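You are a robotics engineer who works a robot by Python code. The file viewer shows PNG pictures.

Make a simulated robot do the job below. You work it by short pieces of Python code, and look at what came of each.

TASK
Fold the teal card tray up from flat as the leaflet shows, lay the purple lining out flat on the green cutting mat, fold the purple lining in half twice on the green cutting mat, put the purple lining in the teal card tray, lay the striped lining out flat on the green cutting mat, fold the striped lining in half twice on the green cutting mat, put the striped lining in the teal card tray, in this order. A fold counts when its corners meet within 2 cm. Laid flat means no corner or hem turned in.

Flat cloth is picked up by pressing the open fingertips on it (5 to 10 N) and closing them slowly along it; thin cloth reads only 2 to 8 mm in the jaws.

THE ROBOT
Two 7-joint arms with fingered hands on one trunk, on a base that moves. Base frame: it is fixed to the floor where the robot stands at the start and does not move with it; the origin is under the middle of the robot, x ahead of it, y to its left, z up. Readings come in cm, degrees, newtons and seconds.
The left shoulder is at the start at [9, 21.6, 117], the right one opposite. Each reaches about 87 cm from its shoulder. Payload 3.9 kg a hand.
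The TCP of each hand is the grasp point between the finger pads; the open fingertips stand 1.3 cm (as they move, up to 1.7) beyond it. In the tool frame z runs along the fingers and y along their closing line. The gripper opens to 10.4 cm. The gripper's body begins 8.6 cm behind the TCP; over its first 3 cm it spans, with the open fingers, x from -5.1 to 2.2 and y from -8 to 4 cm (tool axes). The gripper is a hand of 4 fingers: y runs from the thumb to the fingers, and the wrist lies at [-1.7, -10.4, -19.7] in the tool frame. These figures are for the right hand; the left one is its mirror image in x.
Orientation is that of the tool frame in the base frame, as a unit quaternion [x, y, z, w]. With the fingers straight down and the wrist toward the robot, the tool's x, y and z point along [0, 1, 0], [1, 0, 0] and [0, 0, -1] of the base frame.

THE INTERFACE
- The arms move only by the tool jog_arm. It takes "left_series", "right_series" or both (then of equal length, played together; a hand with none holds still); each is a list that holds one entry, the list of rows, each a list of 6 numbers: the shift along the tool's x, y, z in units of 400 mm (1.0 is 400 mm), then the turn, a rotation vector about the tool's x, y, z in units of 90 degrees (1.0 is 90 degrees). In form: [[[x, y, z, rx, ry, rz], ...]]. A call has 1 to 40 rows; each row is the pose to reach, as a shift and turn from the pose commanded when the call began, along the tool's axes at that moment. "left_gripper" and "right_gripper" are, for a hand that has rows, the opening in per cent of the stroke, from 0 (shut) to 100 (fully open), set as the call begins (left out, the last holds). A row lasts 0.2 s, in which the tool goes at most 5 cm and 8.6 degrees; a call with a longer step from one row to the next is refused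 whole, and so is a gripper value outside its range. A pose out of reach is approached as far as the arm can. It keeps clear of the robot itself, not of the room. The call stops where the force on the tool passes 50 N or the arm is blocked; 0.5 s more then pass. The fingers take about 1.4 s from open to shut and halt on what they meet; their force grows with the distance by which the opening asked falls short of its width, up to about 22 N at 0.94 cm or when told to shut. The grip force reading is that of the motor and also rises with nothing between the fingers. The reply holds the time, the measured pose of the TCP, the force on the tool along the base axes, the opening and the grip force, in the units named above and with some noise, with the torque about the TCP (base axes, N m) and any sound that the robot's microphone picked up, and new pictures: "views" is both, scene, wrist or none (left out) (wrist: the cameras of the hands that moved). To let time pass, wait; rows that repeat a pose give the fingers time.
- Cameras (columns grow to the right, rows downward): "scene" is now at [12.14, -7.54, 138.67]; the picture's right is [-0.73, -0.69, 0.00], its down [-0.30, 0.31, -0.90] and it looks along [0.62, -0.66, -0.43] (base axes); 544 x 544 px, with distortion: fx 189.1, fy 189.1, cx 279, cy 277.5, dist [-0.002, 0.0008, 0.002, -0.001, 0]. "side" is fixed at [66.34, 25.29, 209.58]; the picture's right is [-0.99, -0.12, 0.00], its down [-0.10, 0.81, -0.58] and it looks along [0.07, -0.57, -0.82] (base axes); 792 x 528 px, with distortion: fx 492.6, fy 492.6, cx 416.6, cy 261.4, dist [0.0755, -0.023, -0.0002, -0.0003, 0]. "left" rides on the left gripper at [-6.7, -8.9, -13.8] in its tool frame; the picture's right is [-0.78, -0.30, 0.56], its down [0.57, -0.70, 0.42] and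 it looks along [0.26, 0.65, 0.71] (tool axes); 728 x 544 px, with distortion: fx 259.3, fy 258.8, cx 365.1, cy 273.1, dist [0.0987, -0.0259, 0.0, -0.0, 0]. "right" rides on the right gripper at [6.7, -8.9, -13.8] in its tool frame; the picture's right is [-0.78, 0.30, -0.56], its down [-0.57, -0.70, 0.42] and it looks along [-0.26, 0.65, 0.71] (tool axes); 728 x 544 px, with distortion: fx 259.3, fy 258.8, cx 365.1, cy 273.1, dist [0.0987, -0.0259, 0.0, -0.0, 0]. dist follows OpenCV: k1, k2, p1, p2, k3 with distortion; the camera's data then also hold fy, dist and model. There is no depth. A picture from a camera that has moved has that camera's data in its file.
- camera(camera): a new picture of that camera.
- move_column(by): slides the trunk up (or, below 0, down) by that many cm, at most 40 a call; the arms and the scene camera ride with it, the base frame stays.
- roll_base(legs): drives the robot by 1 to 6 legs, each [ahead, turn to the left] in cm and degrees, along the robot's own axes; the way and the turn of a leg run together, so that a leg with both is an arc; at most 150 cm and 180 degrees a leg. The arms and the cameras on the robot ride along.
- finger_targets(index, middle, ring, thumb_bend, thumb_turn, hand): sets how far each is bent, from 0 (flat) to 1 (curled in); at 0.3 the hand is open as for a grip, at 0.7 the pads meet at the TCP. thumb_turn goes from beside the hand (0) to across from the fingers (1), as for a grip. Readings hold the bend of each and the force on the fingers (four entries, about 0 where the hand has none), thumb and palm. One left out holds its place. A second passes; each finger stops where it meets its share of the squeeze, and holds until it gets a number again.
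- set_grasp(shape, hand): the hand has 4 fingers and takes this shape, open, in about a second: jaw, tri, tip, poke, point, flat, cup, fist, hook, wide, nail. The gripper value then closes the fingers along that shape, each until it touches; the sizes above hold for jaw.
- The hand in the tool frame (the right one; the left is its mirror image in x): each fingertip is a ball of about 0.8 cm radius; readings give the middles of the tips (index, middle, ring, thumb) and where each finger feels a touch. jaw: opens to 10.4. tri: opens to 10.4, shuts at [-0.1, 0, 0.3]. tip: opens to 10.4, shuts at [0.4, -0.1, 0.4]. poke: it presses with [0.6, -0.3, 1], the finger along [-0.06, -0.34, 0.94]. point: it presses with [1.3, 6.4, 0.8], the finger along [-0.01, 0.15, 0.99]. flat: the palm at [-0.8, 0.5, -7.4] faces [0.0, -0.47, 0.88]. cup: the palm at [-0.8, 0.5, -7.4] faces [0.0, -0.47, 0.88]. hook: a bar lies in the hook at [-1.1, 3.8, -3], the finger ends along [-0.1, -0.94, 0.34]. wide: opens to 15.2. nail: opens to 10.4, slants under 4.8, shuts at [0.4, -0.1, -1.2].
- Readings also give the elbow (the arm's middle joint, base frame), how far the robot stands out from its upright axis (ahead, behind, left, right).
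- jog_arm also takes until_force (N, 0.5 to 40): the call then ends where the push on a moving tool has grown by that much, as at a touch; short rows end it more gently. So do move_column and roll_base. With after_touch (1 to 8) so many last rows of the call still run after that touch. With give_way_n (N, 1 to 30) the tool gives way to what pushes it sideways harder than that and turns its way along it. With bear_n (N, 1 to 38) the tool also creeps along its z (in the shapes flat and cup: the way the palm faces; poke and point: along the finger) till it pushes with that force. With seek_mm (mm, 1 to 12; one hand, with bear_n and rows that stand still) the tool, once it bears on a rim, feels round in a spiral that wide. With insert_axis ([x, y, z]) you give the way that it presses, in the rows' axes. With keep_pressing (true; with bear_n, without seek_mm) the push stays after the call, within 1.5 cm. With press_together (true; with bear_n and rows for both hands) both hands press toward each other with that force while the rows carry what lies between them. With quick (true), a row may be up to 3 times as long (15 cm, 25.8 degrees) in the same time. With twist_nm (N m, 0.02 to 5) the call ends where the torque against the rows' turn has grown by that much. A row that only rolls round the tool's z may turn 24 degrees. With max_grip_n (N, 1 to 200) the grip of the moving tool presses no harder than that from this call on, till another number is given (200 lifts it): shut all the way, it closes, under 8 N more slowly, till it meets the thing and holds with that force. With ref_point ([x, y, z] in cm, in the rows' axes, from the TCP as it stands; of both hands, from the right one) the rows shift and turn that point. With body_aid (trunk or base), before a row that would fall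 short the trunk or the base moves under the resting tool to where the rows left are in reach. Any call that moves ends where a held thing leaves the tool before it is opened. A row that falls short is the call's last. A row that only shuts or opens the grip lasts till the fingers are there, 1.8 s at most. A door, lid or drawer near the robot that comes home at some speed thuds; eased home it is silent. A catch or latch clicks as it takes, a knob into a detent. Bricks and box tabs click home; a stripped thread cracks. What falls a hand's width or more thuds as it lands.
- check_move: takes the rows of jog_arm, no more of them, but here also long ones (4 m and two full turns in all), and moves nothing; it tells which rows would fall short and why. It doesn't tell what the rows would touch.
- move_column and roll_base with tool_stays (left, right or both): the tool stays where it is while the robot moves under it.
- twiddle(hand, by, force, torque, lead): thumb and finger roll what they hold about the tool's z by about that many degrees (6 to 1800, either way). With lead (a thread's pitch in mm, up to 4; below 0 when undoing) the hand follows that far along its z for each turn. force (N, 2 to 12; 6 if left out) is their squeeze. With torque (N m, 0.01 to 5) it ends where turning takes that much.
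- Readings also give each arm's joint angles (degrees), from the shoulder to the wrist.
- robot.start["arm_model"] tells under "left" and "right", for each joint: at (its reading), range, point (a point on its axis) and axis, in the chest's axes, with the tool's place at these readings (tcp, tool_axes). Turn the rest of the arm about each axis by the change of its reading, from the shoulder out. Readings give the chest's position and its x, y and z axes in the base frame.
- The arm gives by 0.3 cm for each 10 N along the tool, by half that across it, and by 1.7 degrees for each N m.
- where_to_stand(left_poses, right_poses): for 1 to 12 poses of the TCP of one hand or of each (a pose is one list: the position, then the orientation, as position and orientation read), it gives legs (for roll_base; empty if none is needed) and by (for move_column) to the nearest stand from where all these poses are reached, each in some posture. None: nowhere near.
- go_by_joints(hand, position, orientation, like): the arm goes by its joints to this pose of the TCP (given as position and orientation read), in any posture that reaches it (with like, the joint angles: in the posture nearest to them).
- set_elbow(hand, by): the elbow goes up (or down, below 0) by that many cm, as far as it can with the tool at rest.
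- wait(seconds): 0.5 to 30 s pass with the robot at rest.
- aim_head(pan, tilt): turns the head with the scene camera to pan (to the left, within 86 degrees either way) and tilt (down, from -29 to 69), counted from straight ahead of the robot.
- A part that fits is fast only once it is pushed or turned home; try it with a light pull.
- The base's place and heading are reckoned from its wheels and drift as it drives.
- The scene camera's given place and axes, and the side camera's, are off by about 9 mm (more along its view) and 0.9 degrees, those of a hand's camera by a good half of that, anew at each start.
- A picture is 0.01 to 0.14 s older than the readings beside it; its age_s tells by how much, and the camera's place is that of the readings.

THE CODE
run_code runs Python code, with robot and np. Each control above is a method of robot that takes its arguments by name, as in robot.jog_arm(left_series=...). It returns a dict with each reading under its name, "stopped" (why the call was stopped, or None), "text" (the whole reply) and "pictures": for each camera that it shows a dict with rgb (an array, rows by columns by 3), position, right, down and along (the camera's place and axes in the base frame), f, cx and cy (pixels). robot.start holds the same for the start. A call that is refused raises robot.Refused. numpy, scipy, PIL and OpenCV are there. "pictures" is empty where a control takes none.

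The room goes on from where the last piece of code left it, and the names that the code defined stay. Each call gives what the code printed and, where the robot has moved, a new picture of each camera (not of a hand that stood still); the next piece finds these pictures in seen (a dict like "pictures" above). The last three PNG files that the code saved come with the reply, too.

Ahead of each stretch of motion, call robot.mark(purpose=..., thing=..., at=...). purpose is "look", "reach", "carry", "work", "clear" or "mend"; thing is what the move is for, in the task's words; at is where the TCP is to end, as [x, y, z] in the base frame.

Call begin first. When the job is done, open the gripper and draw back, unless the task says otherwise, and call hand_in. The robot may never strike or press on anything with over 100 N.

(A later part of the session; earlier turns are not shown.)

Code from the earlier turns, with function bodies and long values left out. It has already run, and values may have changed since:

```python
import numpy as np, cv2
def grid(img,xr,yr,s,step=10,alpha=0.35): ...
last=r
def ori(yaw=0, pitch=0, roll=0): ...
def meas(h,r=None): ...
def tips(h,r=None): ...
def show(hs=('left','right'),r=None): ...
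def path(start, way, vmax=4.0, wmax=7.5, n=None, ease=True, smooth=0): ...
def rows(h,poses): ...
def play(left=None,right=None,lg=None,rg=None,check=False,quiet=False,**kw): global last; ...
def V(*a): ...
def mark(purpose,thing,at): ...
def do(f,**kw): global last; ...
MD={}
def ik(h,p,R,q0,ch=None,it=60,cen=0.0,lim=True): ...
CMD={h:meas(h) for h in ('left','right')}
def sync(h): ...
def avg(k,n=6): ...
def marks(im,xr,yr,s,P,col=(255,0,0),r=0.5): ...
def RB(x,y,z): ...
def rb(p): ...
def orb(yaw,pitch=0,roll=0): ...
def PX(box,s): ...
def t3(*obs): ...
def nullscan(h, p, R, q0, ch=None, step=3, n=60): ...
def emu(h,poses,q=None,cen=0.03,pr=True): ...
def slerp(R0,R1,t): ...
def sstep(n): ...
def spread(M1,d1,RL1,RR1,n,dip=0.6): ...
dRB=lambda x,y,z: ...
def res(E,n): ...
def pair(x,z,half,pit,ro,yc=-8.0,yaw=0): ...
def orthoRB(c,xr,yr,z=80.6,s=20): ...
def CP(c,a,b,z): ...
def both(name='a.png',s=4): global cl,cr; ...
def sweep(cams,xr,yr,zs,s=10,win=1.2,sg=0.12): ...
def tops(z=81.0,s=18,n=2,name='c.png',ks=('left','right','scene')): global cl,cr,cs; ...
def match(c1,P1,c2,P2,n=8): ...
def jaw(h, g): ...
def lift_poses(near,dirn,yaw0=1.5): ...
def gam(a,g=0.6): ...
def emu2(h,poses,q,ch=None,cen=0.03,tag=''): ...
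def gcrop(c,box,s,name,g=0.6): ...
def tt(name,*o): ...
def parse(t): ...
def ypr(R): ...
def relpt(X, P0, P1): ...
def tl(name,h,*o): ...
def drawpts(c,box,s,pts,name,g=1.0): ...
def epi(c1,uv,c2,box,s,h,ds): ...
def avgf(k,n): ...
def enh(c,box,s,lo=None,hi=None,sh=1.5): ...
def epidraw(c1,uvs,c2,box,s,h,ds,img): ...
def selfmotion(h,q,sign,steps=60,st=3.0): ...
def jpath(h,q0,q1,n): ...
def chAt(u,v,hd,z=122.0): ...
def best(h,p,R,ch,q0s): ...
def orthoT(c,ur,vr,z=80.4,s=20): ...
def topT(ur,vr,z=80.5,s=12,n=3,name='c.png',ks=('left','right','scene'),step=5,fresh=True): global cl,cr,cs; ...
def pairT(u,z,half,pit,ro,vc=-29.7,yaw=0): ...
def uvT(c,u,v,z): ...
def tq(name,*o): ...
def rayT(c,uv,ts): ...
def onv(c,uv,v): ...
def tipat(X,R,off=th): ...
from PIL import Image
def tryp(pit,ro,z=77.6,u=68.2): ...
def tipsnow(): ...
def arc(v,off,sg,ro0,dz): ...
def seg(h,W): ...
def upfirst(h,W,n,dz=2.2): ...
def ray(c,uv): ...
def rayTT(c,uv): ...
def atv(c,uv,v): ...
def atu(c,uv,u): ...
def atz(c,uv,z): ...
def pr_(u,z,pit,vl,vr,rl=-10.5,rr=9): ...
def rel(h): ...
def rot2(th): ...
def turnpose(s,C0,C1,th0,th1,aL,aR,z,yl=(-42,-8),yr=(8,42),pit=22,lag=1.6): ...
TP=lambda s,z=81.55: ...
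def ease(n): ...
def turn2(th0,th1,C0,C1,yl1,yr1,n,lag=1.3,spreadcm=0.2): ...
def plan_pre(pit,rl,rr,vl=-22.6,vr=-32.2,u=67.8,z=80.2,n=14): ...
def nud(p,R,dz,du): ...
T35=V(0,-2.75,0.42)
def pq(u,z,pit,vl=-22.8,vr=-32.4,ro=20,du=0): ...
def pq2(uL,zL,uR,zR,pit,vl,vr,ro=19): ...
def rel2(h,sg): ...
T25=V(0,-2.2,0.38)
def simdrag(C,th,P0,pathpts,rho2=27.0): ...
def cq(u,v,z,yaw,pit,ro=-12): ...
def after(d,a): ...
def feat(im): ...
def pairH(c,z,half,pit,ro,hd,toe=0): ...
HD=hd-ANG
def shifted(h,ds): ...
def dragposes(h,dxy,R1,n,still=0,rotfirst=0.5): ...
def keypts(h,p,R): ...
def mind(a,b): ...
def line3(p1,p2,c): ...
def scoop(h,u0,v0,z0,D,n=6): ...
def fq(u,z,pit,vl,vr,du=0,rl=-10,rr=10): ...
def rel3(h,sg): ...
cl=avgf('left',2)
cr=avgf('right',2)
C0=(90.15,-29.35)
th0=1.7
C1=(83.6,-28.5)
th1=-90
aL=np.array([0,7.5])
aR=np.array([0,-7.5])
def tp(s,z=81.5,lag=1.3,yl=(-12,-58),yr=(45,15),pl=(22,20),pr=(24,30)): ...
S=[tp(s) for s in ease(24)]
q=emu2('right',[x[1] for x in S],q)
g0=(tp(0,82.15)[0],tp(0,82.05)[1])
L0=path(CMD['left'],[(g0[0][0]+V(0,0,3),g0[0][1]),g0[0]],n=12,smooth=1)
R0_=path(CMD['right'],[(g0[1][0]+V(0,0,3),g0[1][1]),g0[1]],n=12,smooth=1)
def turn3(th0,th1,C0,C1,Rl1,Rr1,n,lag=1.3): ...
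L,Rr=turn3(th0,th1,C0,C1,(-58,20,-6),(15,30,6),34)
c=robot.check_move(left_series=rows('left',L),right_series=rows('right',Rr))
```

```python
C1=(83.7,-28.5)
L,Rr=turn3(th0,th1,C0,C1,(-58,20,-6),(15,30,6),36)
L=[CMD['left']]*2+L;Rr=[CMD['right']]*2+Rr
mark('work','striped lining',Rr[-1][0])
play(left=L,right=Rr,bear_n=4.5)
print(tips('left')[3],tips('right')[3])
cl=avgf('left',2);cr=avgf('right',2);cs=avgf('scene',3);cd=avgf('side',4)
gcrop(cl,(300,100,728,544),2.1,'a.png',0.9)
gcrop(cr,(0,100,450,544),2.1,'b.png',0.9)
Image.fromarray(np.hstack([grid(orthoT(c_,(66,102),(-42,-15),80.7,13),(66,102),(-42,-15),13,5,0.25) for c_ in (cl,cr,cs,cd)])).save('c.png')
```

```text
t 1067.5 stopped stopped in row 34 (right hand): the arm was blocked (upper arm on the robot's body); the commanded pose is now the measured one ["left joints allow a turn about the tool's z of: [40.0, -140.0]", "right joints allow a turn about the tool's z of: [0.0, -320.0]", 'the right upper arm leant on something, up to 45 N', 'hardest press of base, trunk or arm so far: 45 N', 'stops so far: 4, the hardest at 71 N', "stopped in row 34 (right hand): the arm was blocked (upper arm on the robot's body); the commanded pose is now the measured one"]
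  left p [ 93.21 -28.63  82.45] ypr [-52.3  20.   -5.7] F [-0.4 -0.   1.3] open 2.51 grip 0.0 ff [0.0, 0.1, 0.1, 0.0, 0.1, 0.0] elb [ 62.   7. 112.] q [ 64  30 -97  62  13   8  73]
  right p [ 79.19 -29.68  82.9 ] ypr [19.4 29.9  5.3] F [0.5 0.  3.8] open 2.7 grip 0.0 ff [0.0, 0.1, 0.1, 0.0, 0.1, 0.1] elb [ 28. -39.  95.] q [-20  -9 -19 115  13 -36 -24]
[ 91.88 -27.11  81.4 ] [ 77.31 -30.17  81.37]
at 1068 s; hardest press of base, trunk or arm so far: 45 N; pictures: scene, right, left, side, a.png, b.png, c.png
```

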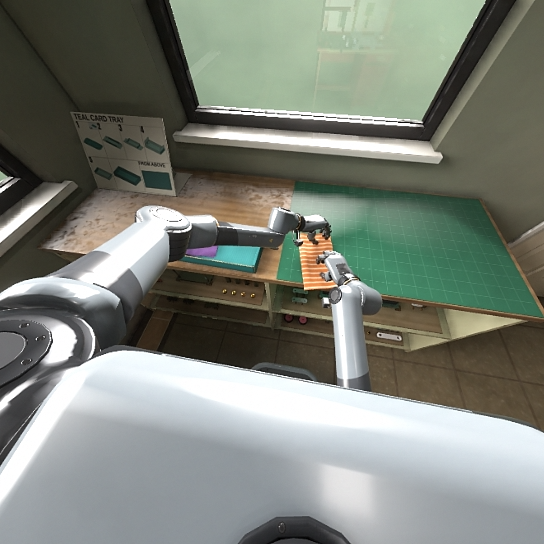

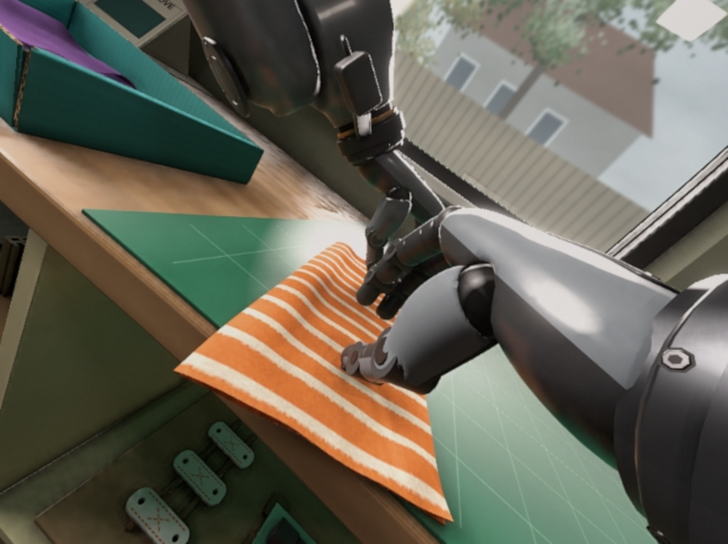

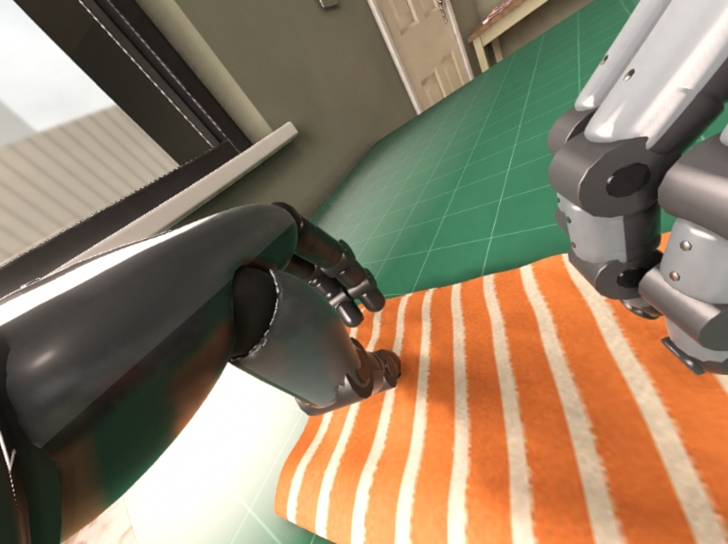

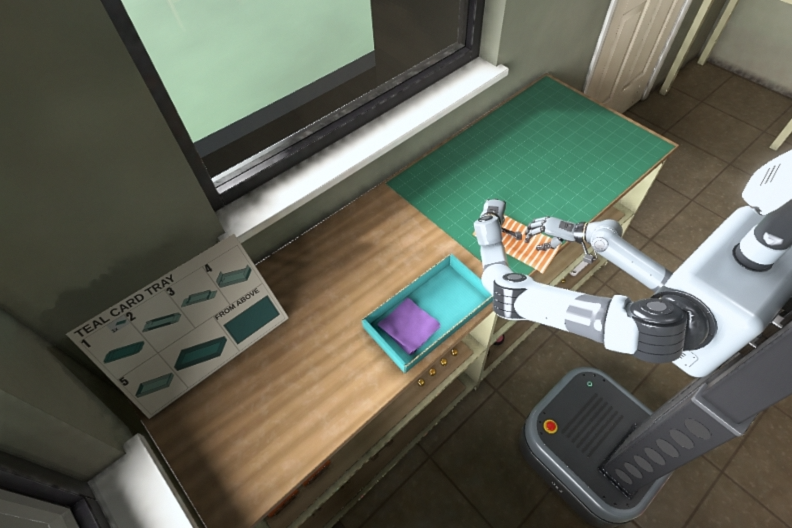

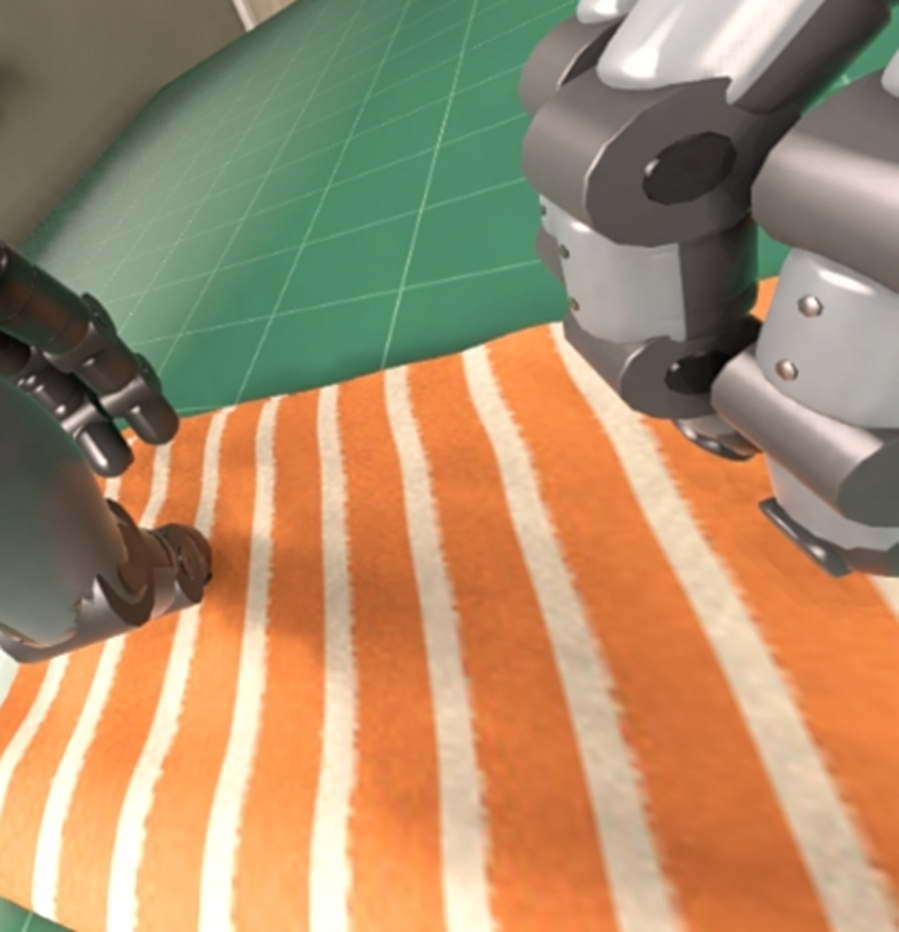

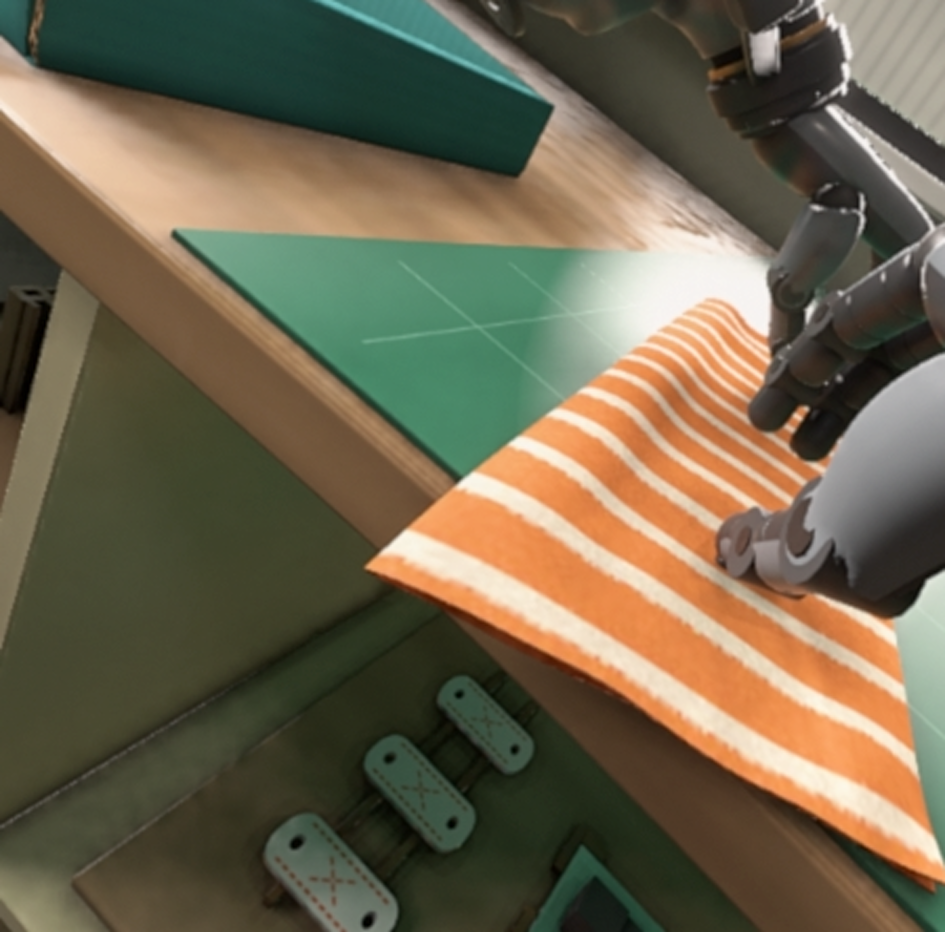

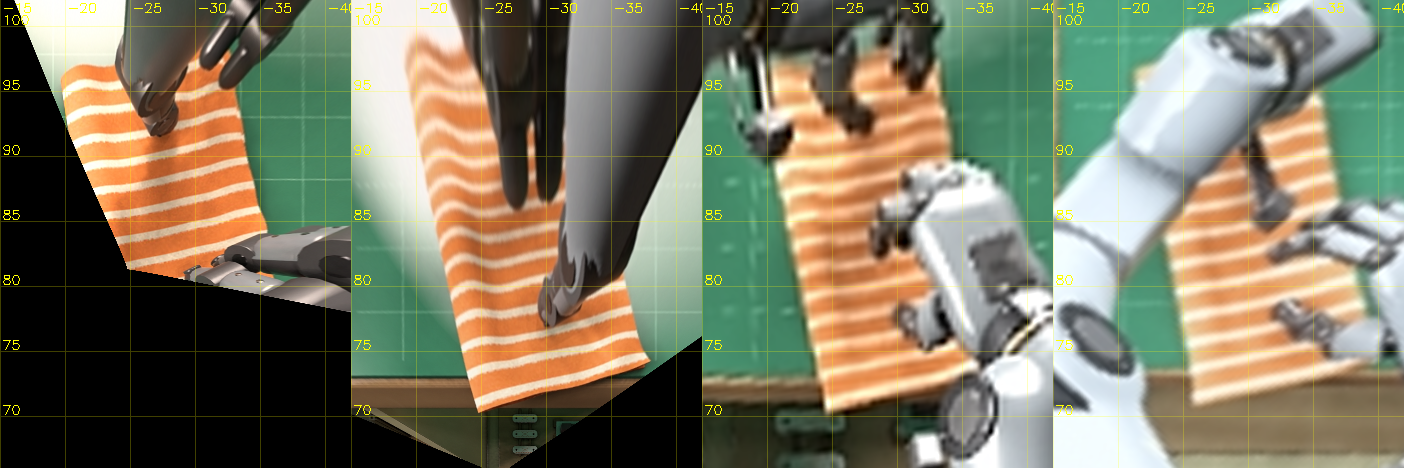

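```python
mark('mend','striped lining',CMD['right'][0])
do('set_elbow',hand='right',by=4)
show();print(tips('left')[3],tips('right')[3])
sync('left');sync('right')
cr=avgf('right',2);cs=avgf('scene',3)
print(atz(cr,(174,370),80.5).round(1),atz(cr,(452,520),80.7).round(1))
```

```text
t 1069.5 stopped None ['the right upper arm leant on something, up to 32 N', 'hardest press of base, trunk or arm so far: 45 N', 'stops so far: 4, the hardest at 71 N']
  left p [ 93.26 -28.6   82.42] ypr [-52.2  20.   -5.6] F [-0.1  0.3  0.2] open 2.52 grip 0.1 ff [0.0, 0.0, 0.0, 0.0, 0.1, 0.0] elb [ 62.   7. 112.] q [ 64  30 -97  62  13   8  73]
  right p [ 79.06 -29.69  82.82] ypr [19.3 29.8  5.6] F [0.9 0.1 1. ] open 2.69 grip 0.0 ff [0.0, 0.0, 0.0, 0.0, 0.0, 0.0] elb [ 36. -61.  99.] q [  0  39 -46 107 -34 -25  72]
[ 92.   -27.11  81.42] [ 77.37 -30.22  81.41]
[ 70.3 -25.   80.5] [ 74.  -38.   80.7]
at 1070 s; hardest press of base, trunk or arm so far: 45 N; pictures: scene, side
```

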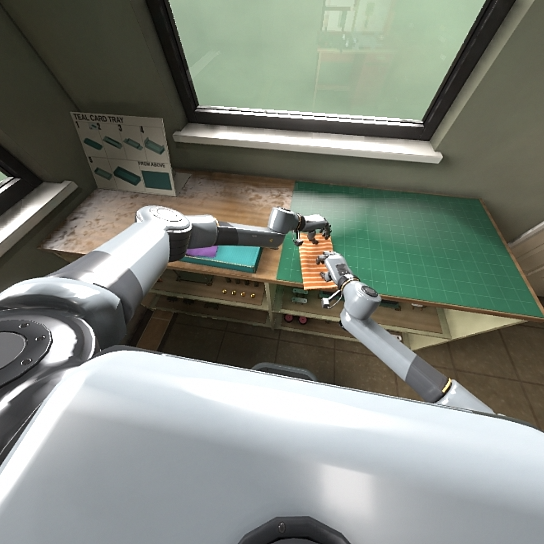

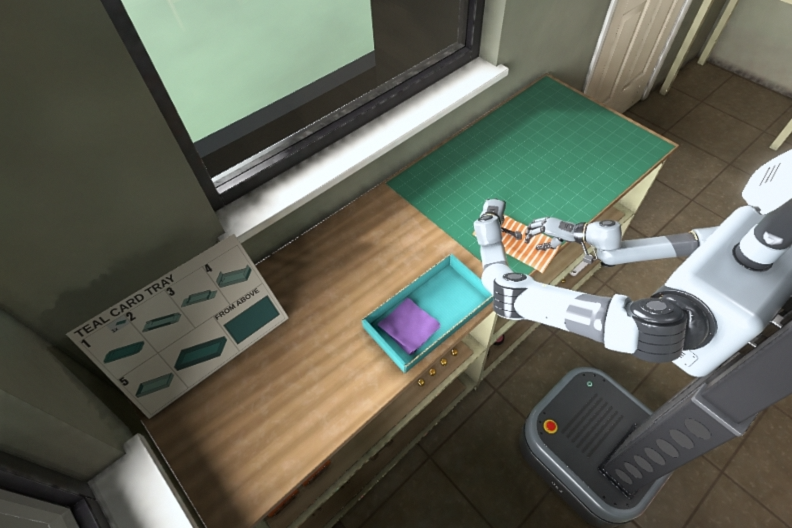

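```python
tl_,tr_=tips('left')[3],tips('right')[3]
L=dragposes('left',(91.15-tl_[0],-29.9-tl_[1]),ori(-57,20,-6),12,still=4,rotfirst=1);Rr=dragposes('right',(76.2-tr_[0],-29.8-tr_[1]),ori(19,30,6),12,still=4,rotfirst=1)
print([float(mind(a,b)) for a,b in zip(L,Rr)][::3])
emu2('left',L,last['left_joint angles']);emu2('right',Rr,last['right_joint angles'])
mark('work','striped lining',Rr[-1][0])
play(left=L,right=Rr,bear_n=4)
print(tips('left')[3],tips('right')[3])
cl=avgf('left',2);cr=avgf('right',2);cs=avgf('scene',3);cd=avgf('side',4)
gcrop(cr,(0,100,500,544),2.1,'b.png',0.9)
Image.fromarray(np.hstack([grid(orthoT(c_,(66,102),(-42,-15),80.7,13),(66,102),(-42,-15),13,5,0.25) for c_ in (cl,cr,cs,cd)])).save('c.png')
```

```text
[8.3, 8.3, 7.9, 7.4, 6.9, 6.6]
 left end [ 66.  26. -99.  58.  11.  12.  76.] maxstep 0 err 0.0 margin 48 elb [ 63.   5. 112.]
 right end [ -2.  38. -46. 109. -34. -25.  71.] maxstep 0 err 0.0 margin 35 elb [ 35. -61.  98.]
t 1073.2 stopped None ["left joints allow a turn about the tool's z of: [30.0, -130.0]", "right joints allow a turn about the tool's z of: [70.0, -330.0]", 'hardest press of base, trunk or arm so far: 45 N', 'stops so far: 4, the hardest at 71 N']
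  left p [ 92.37 -31.48  82.47] ypr [-56.7  20.1  -5.7] F [-0.3  1.4  3. ] open 2.46 grip 0.1 ff [0.0, 0.0, 0.1, 0.0, 0.0, 0.0] elb [ 63.   5. 113.] q [  67   26 -100   59   14   12   73]
  right p [ 78.17 -29.17  82.7 ] ypr [19.2 30.1  6. ] F [1.1 0.5 6.2] open 2.72 grip 0.1 ff [0.0, 0.0, 0.1, 0.1, 0.0, 0.1] elb [ 36. -60.  98.] q [ -2  38 -46 108 -35 -25  72]
[ 91.23 -29.9   81.47] [ 76.55 -29.65  81.36]
at 1073 s; hardest press of base, trunk or arm so far: 45 N; pictures: scene, right, left, side, b.png, c.png
```

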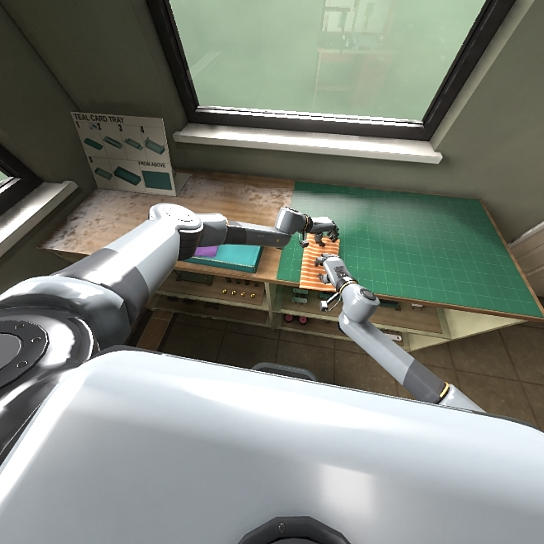

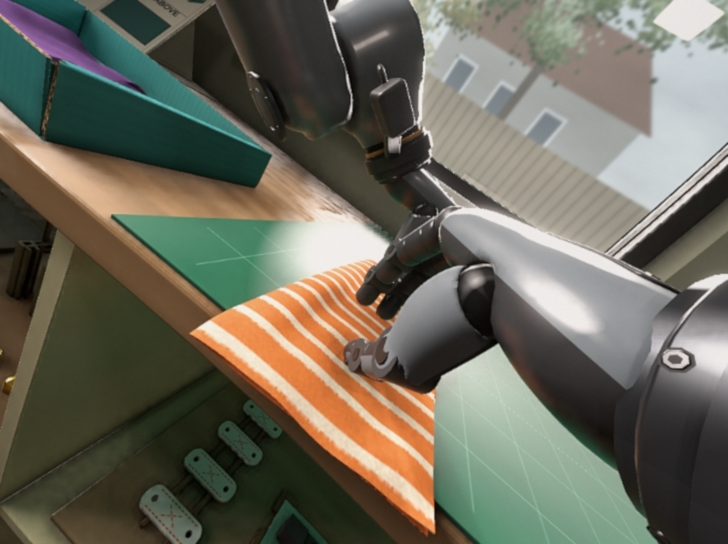

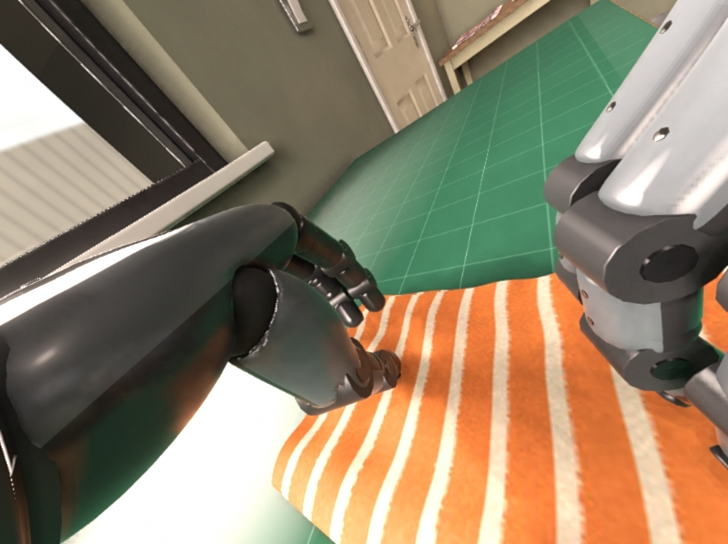

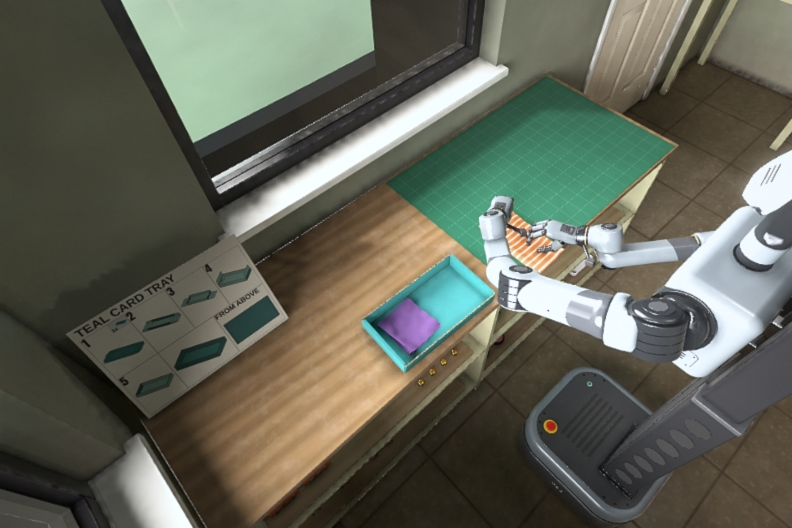

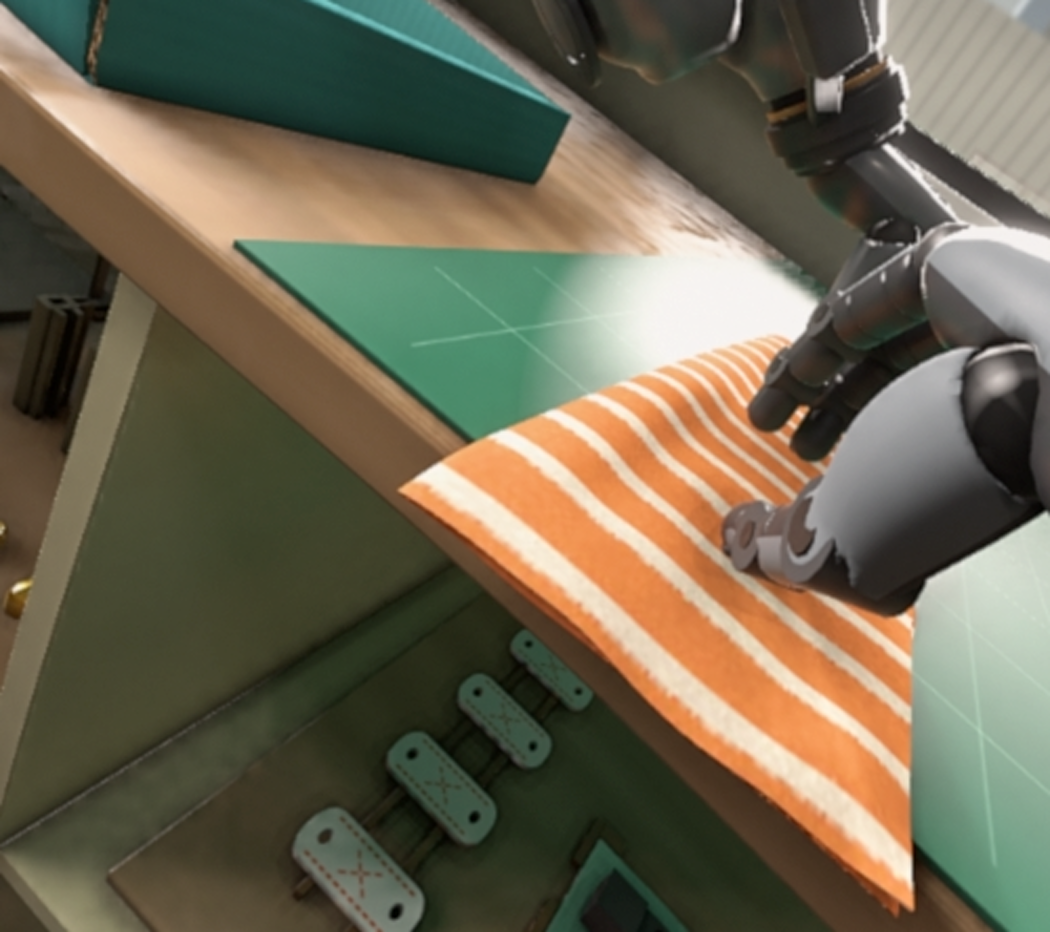

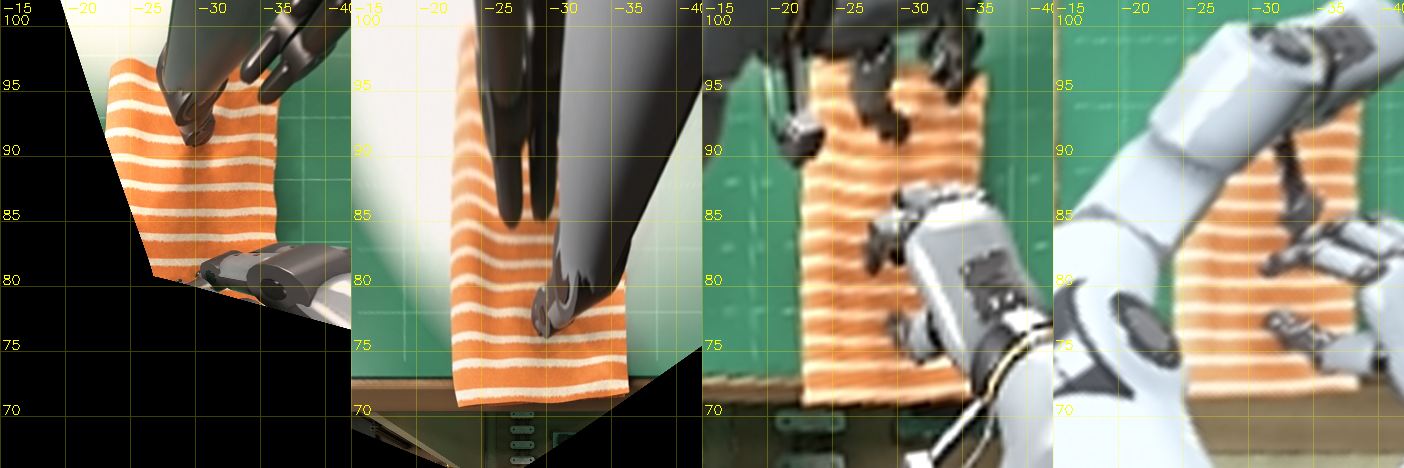

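```python
L=dragposes('left',(-0.7,-0.3),CMD['left'][1],6,still=2);Rr=dragposes('right',(-0.85,0.15),CMD['right'][1],6,still=2)
play(left=L,right=Rr,bear_n=4)
print(tips('left')[3],tips('right')[3])
cr=avgf('right',2);c1=cr
up=[(0.1,0,0.4),(0.15,0,1.1),(0.15,0,2.2),(0.1,0,3.0)]
mark('clear','striped lining',CMD['right'][0]+V(0,0,3))
play(left=shifted('left',up),right=shifted('right',up),quiet=True)
cl=avgf('left',2);cr=avgf('right',2);cs=avgf('scene',3);cd=avgf('side',4)
gcrop(cr,(0,100,500,544),2.1,'b.png',0.9)
Image.fromarray(np.hstack([grid(orthoT(c_,(66,102),(-42,-15),80.7,13),(66,102),(-42,-15),13,5,0.25) for c_ in (c1,cr,cs,cd)])).save('c.png')
```

```text
t 1075.3 stopped None ["left joints allow a turn about the tool's z of: [30.0, -130.0]", "right joints allow a turn about the tool's z of: [70.0, -330.0]", 'hardest press of base, trunk or arm so far: 45 N', 'stops so far: 4, the hardest at 71 N']
  left p [ 91.64 -32.08  82.32] ypr [-56.7  20.2  -5.7] F [0.3 1.5 4.3] open 2.54 grip 0.2 ff [0.0, 0.1, 0.0, 0.1, 0.0, 0.1] elb [ 63.   5. 112.] q [ 66  26 -99  60  13  10  73]
  right p [ 77.38 -28.8   82.66] ypr [19.2 30.1  6. ] F [ 1.9 -0.5  7. ] open 2.79 grip 0.2 ff [0.0, 0.0, 0.1, 0.0, 0.0, 0.0] elb [ 35. -60.  98.] q [ -3  38 -46 109 -36 -25  72]
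[ 90.61 -30.49  81.24] [ 75.81 -29.37  81.45]
at 1077 s; hardest press of base, trunk or arm so far: 45 N; pictures: scene, right, left, side, b.png, c.png
```

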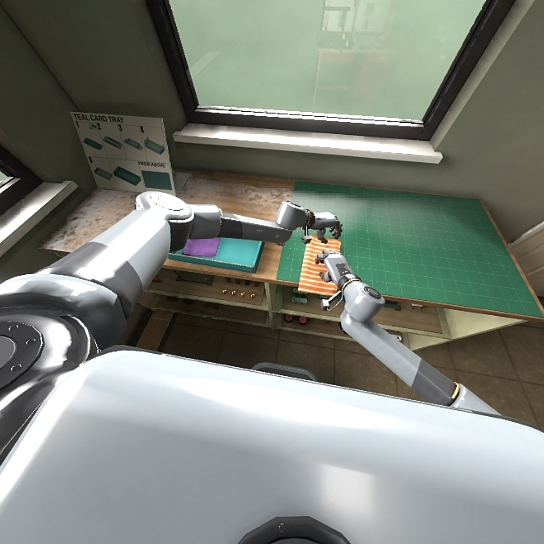

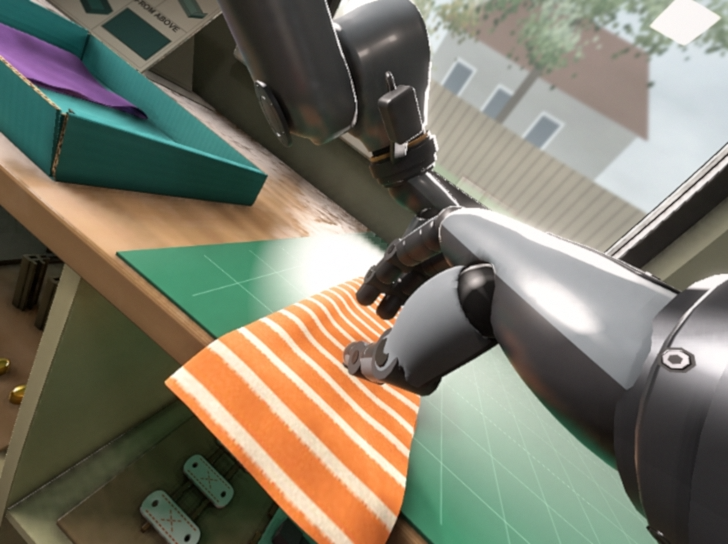

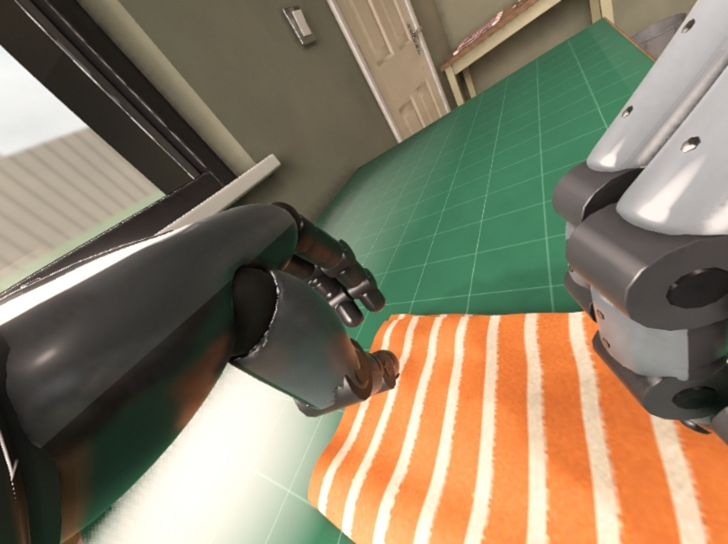

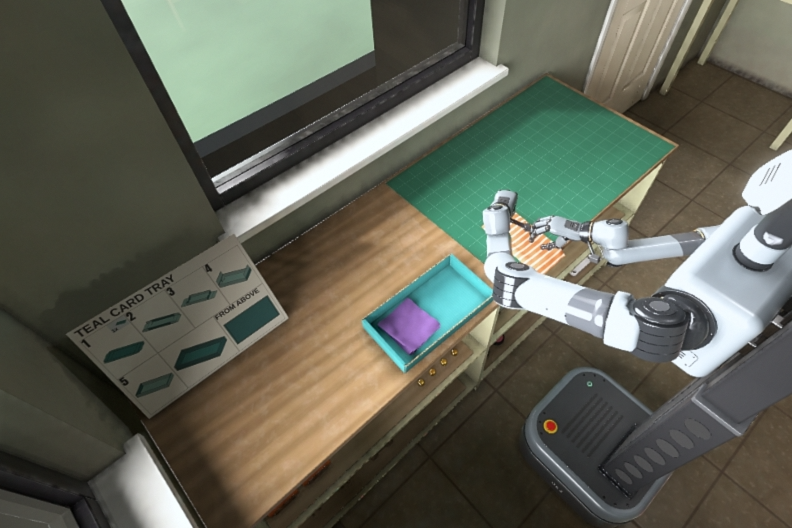

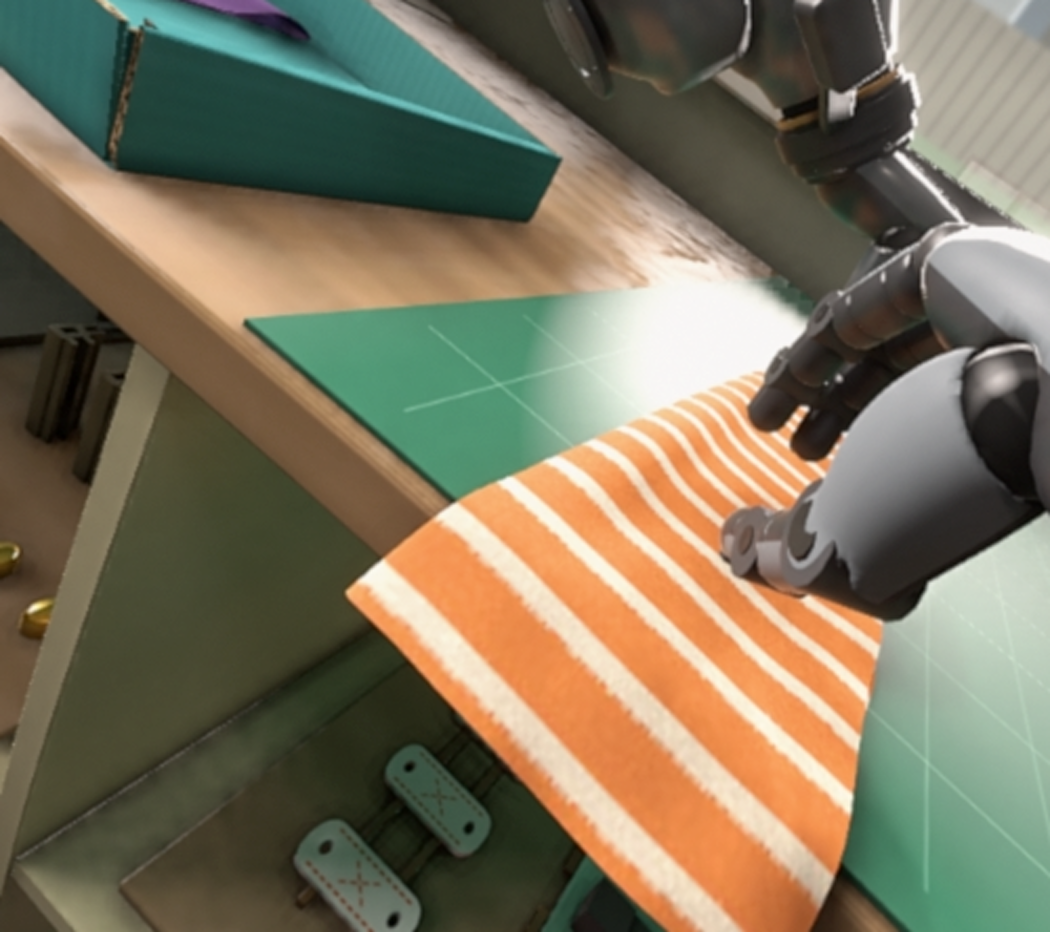

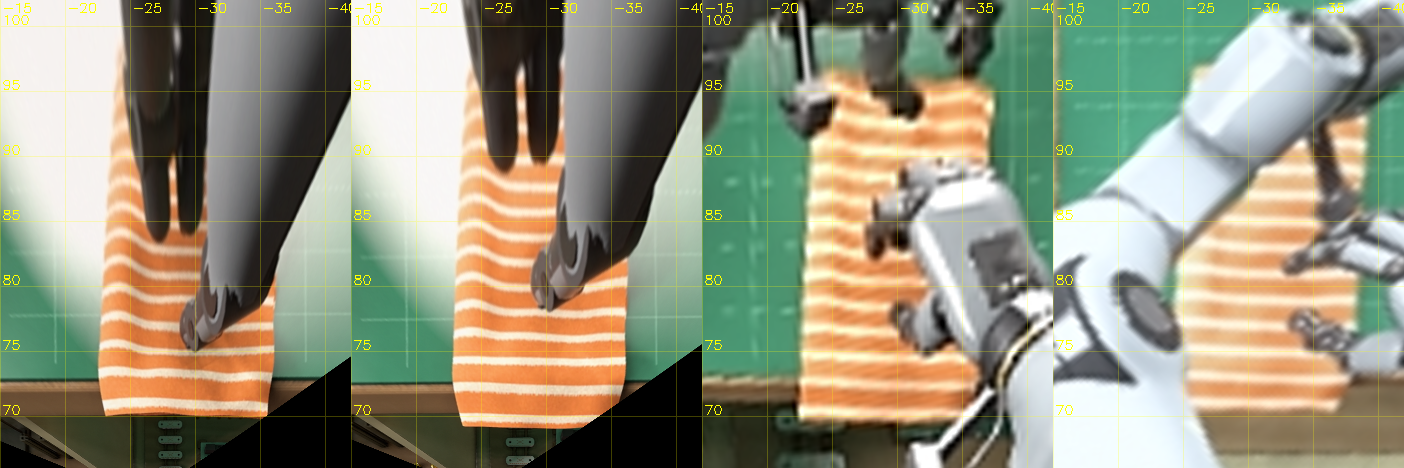

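```python
cs=avgf('scene',10);cd=avgf('side',10)
u0,v0=uvT(cs,71,-29,79.5);bs=(int(u0)-28,int(v0)-18,int(u0)+28,int(v0)+16);gcrop(cs,bs,18,'a.png',0.9)
u0,v0=uvT(cd,71,-29,79.5);bd=(int(u0)-28,int(v0)-24,int(u0)+28,int(v0)+24);gcrop(cd,bd,18,'b.png',1.0)
print(bs,bd)
for z in (80.5,80,79.5,79): print(z,atz(cr,(165,383),z).round(2),atz(cr,(316,543),z).round(2))
print('edge crossing',atz(cr,(216,338),80.6).round(2),atz(cr,(401,513),80.6).round(2))
```

```text
(287, 273, 343, 307) (519, 245, 575, 293)
80.5 [ 69.39 -23.57  80.5 ] [ 69.24 -32.76  80.5 ]
80 [ 69.71 -23.35  80.  ] [ 69.56 -32.9   80.  ]
79.5 [ 70.02 -23.14  79.5 ] [ 69.87 -33.05  79.5 ]
79 [ 70.34 -22.92  79.  ] [ 70.18 -33.19  79.  ]
edge crossing [ 72.71 -22.69  80.6 ] [ 72.82 -36.16  80.6 ]
at 1077 s; hardest press of base, trunk or arm so far: 45 N; pictures: a.png, b.png
```

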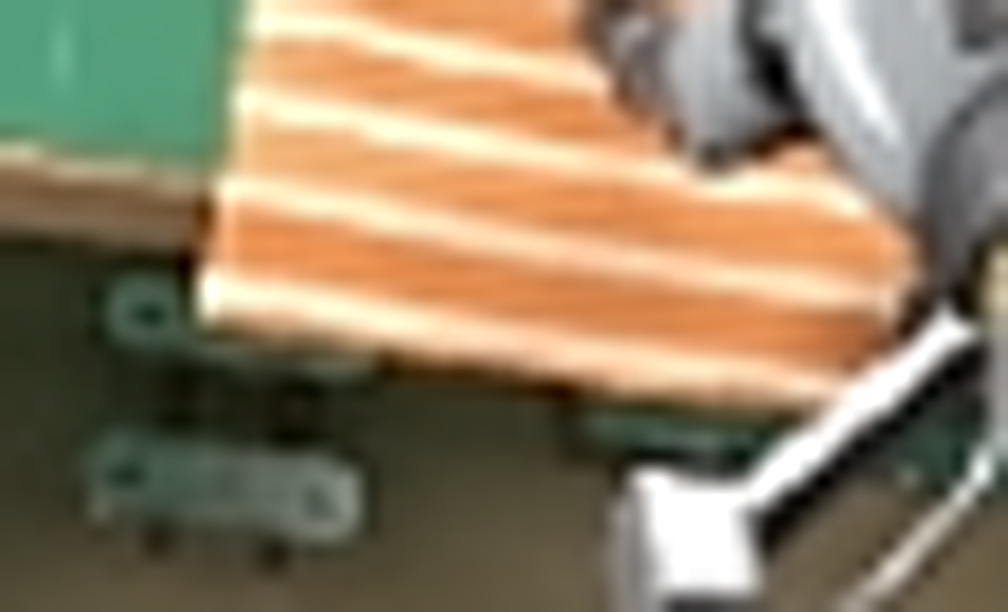

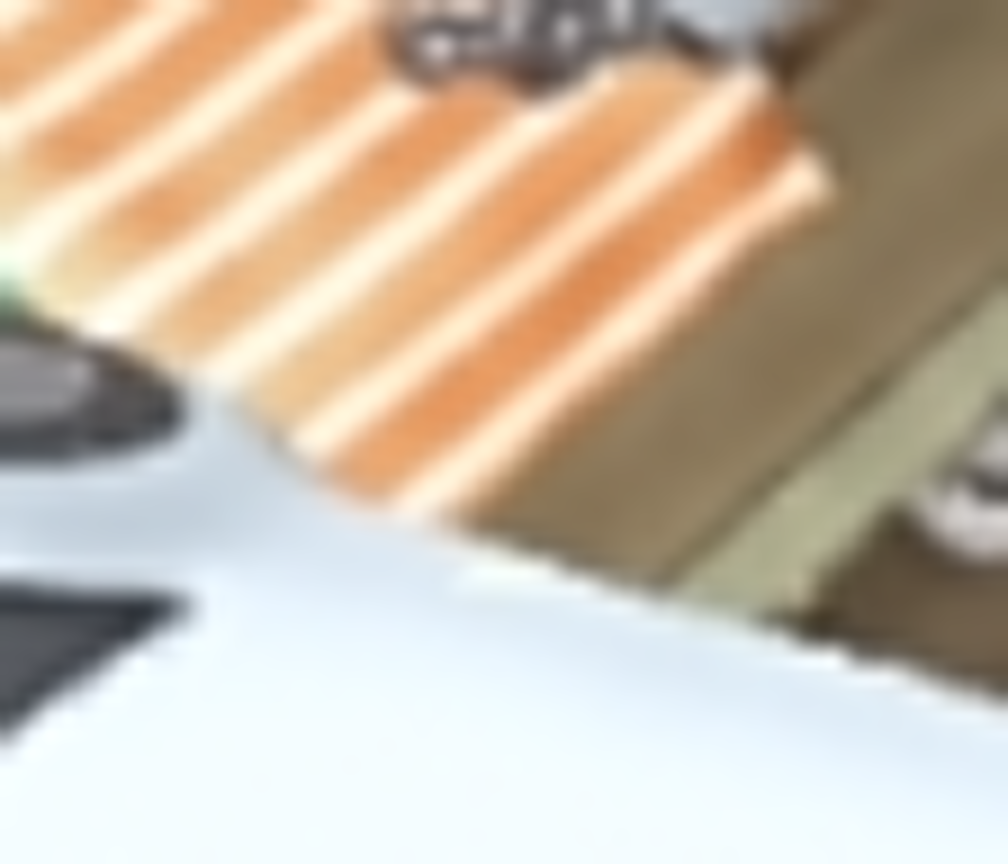

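```python
RL=ori(0,68,-20);RR=ori(0,68,20)
gl=tipat(V(67.8,-24.8,77.4),RL,T35);gr=tipat(V(67.8,-34.1,77.4),RR,T35)
WL=[(V(86,-25.5,89),ori(-35,28,-12)),(V(76,-23,88.5),ori(-12,44,-17)),(V(69.6,-24.3,84.5),ori(0,60,-20)),gl]
WR=[(V(75.5,-33.5,87.5),ori(12,37,13)),(V(72,-35,86.5),ori(5,49,18)),(V(69.4,-34.5,84),ori(0,61,20)),gr]
n=22
L=path(CMD['left'],WL,n=n,smooth=2);Rr=path(CMD['right'],WR,n=n,smooth=2)
print([float(mind(a,b)) for a,b in zip(L,Rr)])
print(np.array([(p+R@T35)[[0,2]] for p,R in Rr]).round(1).tolist())
emu2('left',L,last['left_joint angles']);emu2('right',Rr,last['right_joint angles'])
c=robot.check_move(left_series=rows('left',L),right_series=rows('right',Rr));print(c['text'][:400])
print(MD['left']['rng'],MD['right']['rng'])
```

```text
[6.4, 7.3, 8.7, 10.4, 12.1, 12.8, 13.2, 13.2, 13.2, 13.3, 13.3, 13.2, 13.1, 12.7, 12.2, 11.0, 9.6, 8.3, 7.4, 6.9, 6.6, 6.4]
[[75.2, 83.9], [74.9, 84.2], [74.6, 84.5], [74.2, 84.9], [73.8, 85.2], [73.4, 85.3], [72.9, 85.2], [72.4, 85.0], [71.9, 84.8], [71.4, 84.5], [70.9, 84.3], [70.4, 84.0], [70.1, 83.6], [69.7, 83.1], [69.3, 82.6], [69.0, 82.1], [68.7, 81.5], [68.4, 80.8], [68.2, 79.8], [68.0, 78.8], [67.9, 78.0], [67.8, 77.4]]
 left end [-35. -13. -30.  82. -16.  48.  -3.] maxstep 19 err 0.0 margin 2 elb [21. -9. 98.]
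 right end [-35.  -3. -17.  89. -22.  50.  17.] maxstep 6 err 0.0 margin 17 elb [ 20. -41.  97.]
every row is in reach
left fingertips at the last pose, as now bent (base frame): [[36.7, -64.1, 82.1], [38.4, -63.1, 81.9], [39.9, -61.7, 81.8], [36.2, -62.6, 78.2]]
right fingertips at the last pose, as now bent (base frame): [[31.5, -70.1, 81.8], [30.7, -71.9, 81.5], [29.8, -73.7, 81.4], [29.8, -69.9, 77.7]]
[[ -66.  170.]
 [ -23.  147.]
 [-147.  147.]
 [   2.  144.]
 [-164.  164.]
 [-115.  115.]
 [-172.  172.]] [[ -66.  170.]
 [ -23.  147.]
 [-147.  147.]
 [   2.  144.]
 [-164.  164.]
 [-115.  115.]
 [-172.  172.]]
at 1077 s; hardest press of base, trunk or arm so far: 45 N; pictures: scene, side
```

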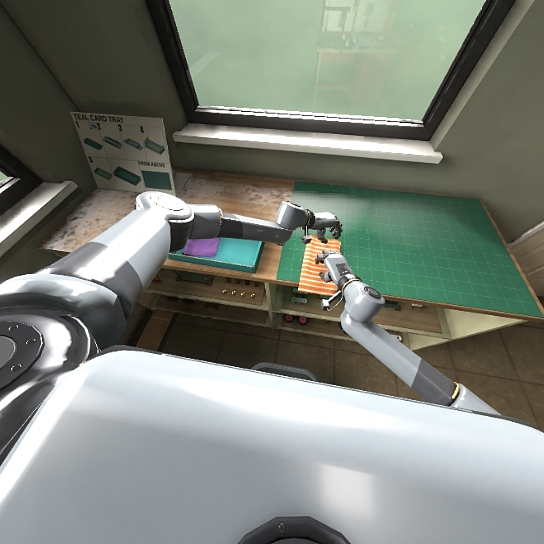

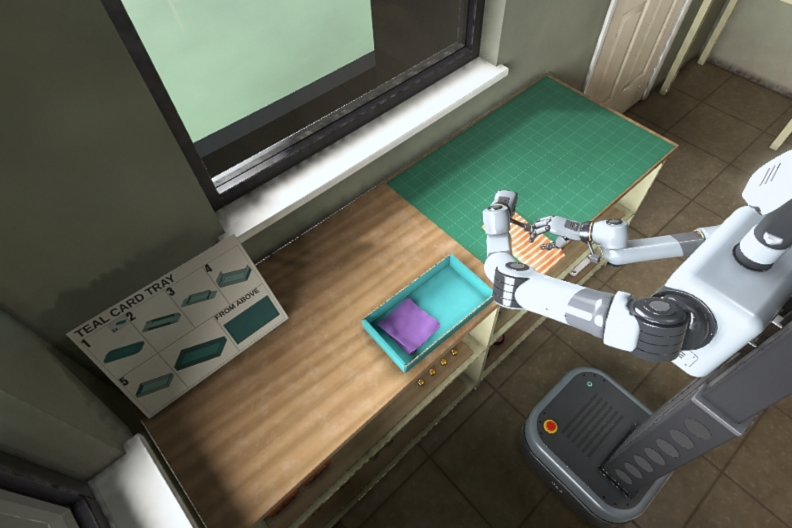

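```python
def trace(h,P_,cen=0.0):
    q=np.array(last[h+'_joint angles'],float);out=[]
    for p,R in P_:
        q,e,pts_=ik(h,p,R,q,None,it=20,cen=cen);out.append(np.r_[q,pts_[3]].round().astype(int).tolist())
    return out
WL=[(V(87,-26,88.5),ori(-28,22,-12)),(V(78,-23,88.5),ori(-4,34,-17)),(V(70.5,-24,85.3),ori(0,54,-20)),gl]
WR=[(V(76,-33.5,87),ori(4,31,13)),(V(72.5,-35,86.5),ori(0,45,18)),(V(69.4,-34.5,84),ori(0,60,20)),gr]
n=24
L=path(CMD['left'],WL,n=n,smooth=2);Rr=path(CMD['right'],WR,n=n,smooth=2)
for h,P_ in (('left',L),('right',Rr)):
    for x in trace(h,P_)[::3]+trace(h,P_)[-1:]: print(h,x)
print([float(mind(a,b)) for a,b in zip(L,Rr)])
```

```text
left [69, 31, -99, 69, 13, 6, 75, 63, 7, 115]
left [60, 39, -88, 83, 8, -9, 77, 61, 11, 112]
left [50, 44, -79, 95, 1, -23, 82, 57, 15, 110]
left [35, 44, -70, 104, -16, -35, 90, 52, 16, 105]
left [22, 42, -66, 110, -36, -45, 99, 47, 16, 101]
left [12, 39, -67, 108, -61, -49, 112, 42, 16, 99]
left [8, 37, -71, 100, -86, -56, 129, 40, 15, 98]
left [9, 32, -76, 85, -103, -68, 142, 40, 13, 97]
left [10, 28, -77, 77, -107, -73, 146, 40, 11, 96]
right [-2, 41, -46, 115, -31, -30, 70, 35, -62, 99]
right [-8, 40, -42, 117, -35, -30, 74, 32, -61, 99]
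right [-14, 37, -37, 119, -41, -29, 78, 29, -60, 99]
right [-26, 24, -27, 115, -61, -11, 85, 23, -54, 97]
right [-39, -5, -14, 111, -71, 17, 72, 19, -40, 98]
right [-42, -15, -10, 106, -63, 31, 56, 19, -35, 99]
right [-42, -19, -7, 100, -57, 43, 45, 20, -33, 100]
right [-38, -20, -2, 90, -50, 55, 35, 21, -33, 99]
right [-35, -20, -1, 85, -47, 60, 31, 22, -34, 98]
[6.2, 6.9, 7.8, 8.8, 9.9, 10.9, 11.7, 12.2, 12.6, 12.9, 13.1, 13.4, 13.6, 13.1, 12.3, 11.3, 10.2, 9.3, 8.5, 7.8, 7.2, 6.8, 6.6, 6.4]
at 1077 s; hardest press of base, trunk or arm so far: 45 N; pictures: none, as the robot has not moved
```

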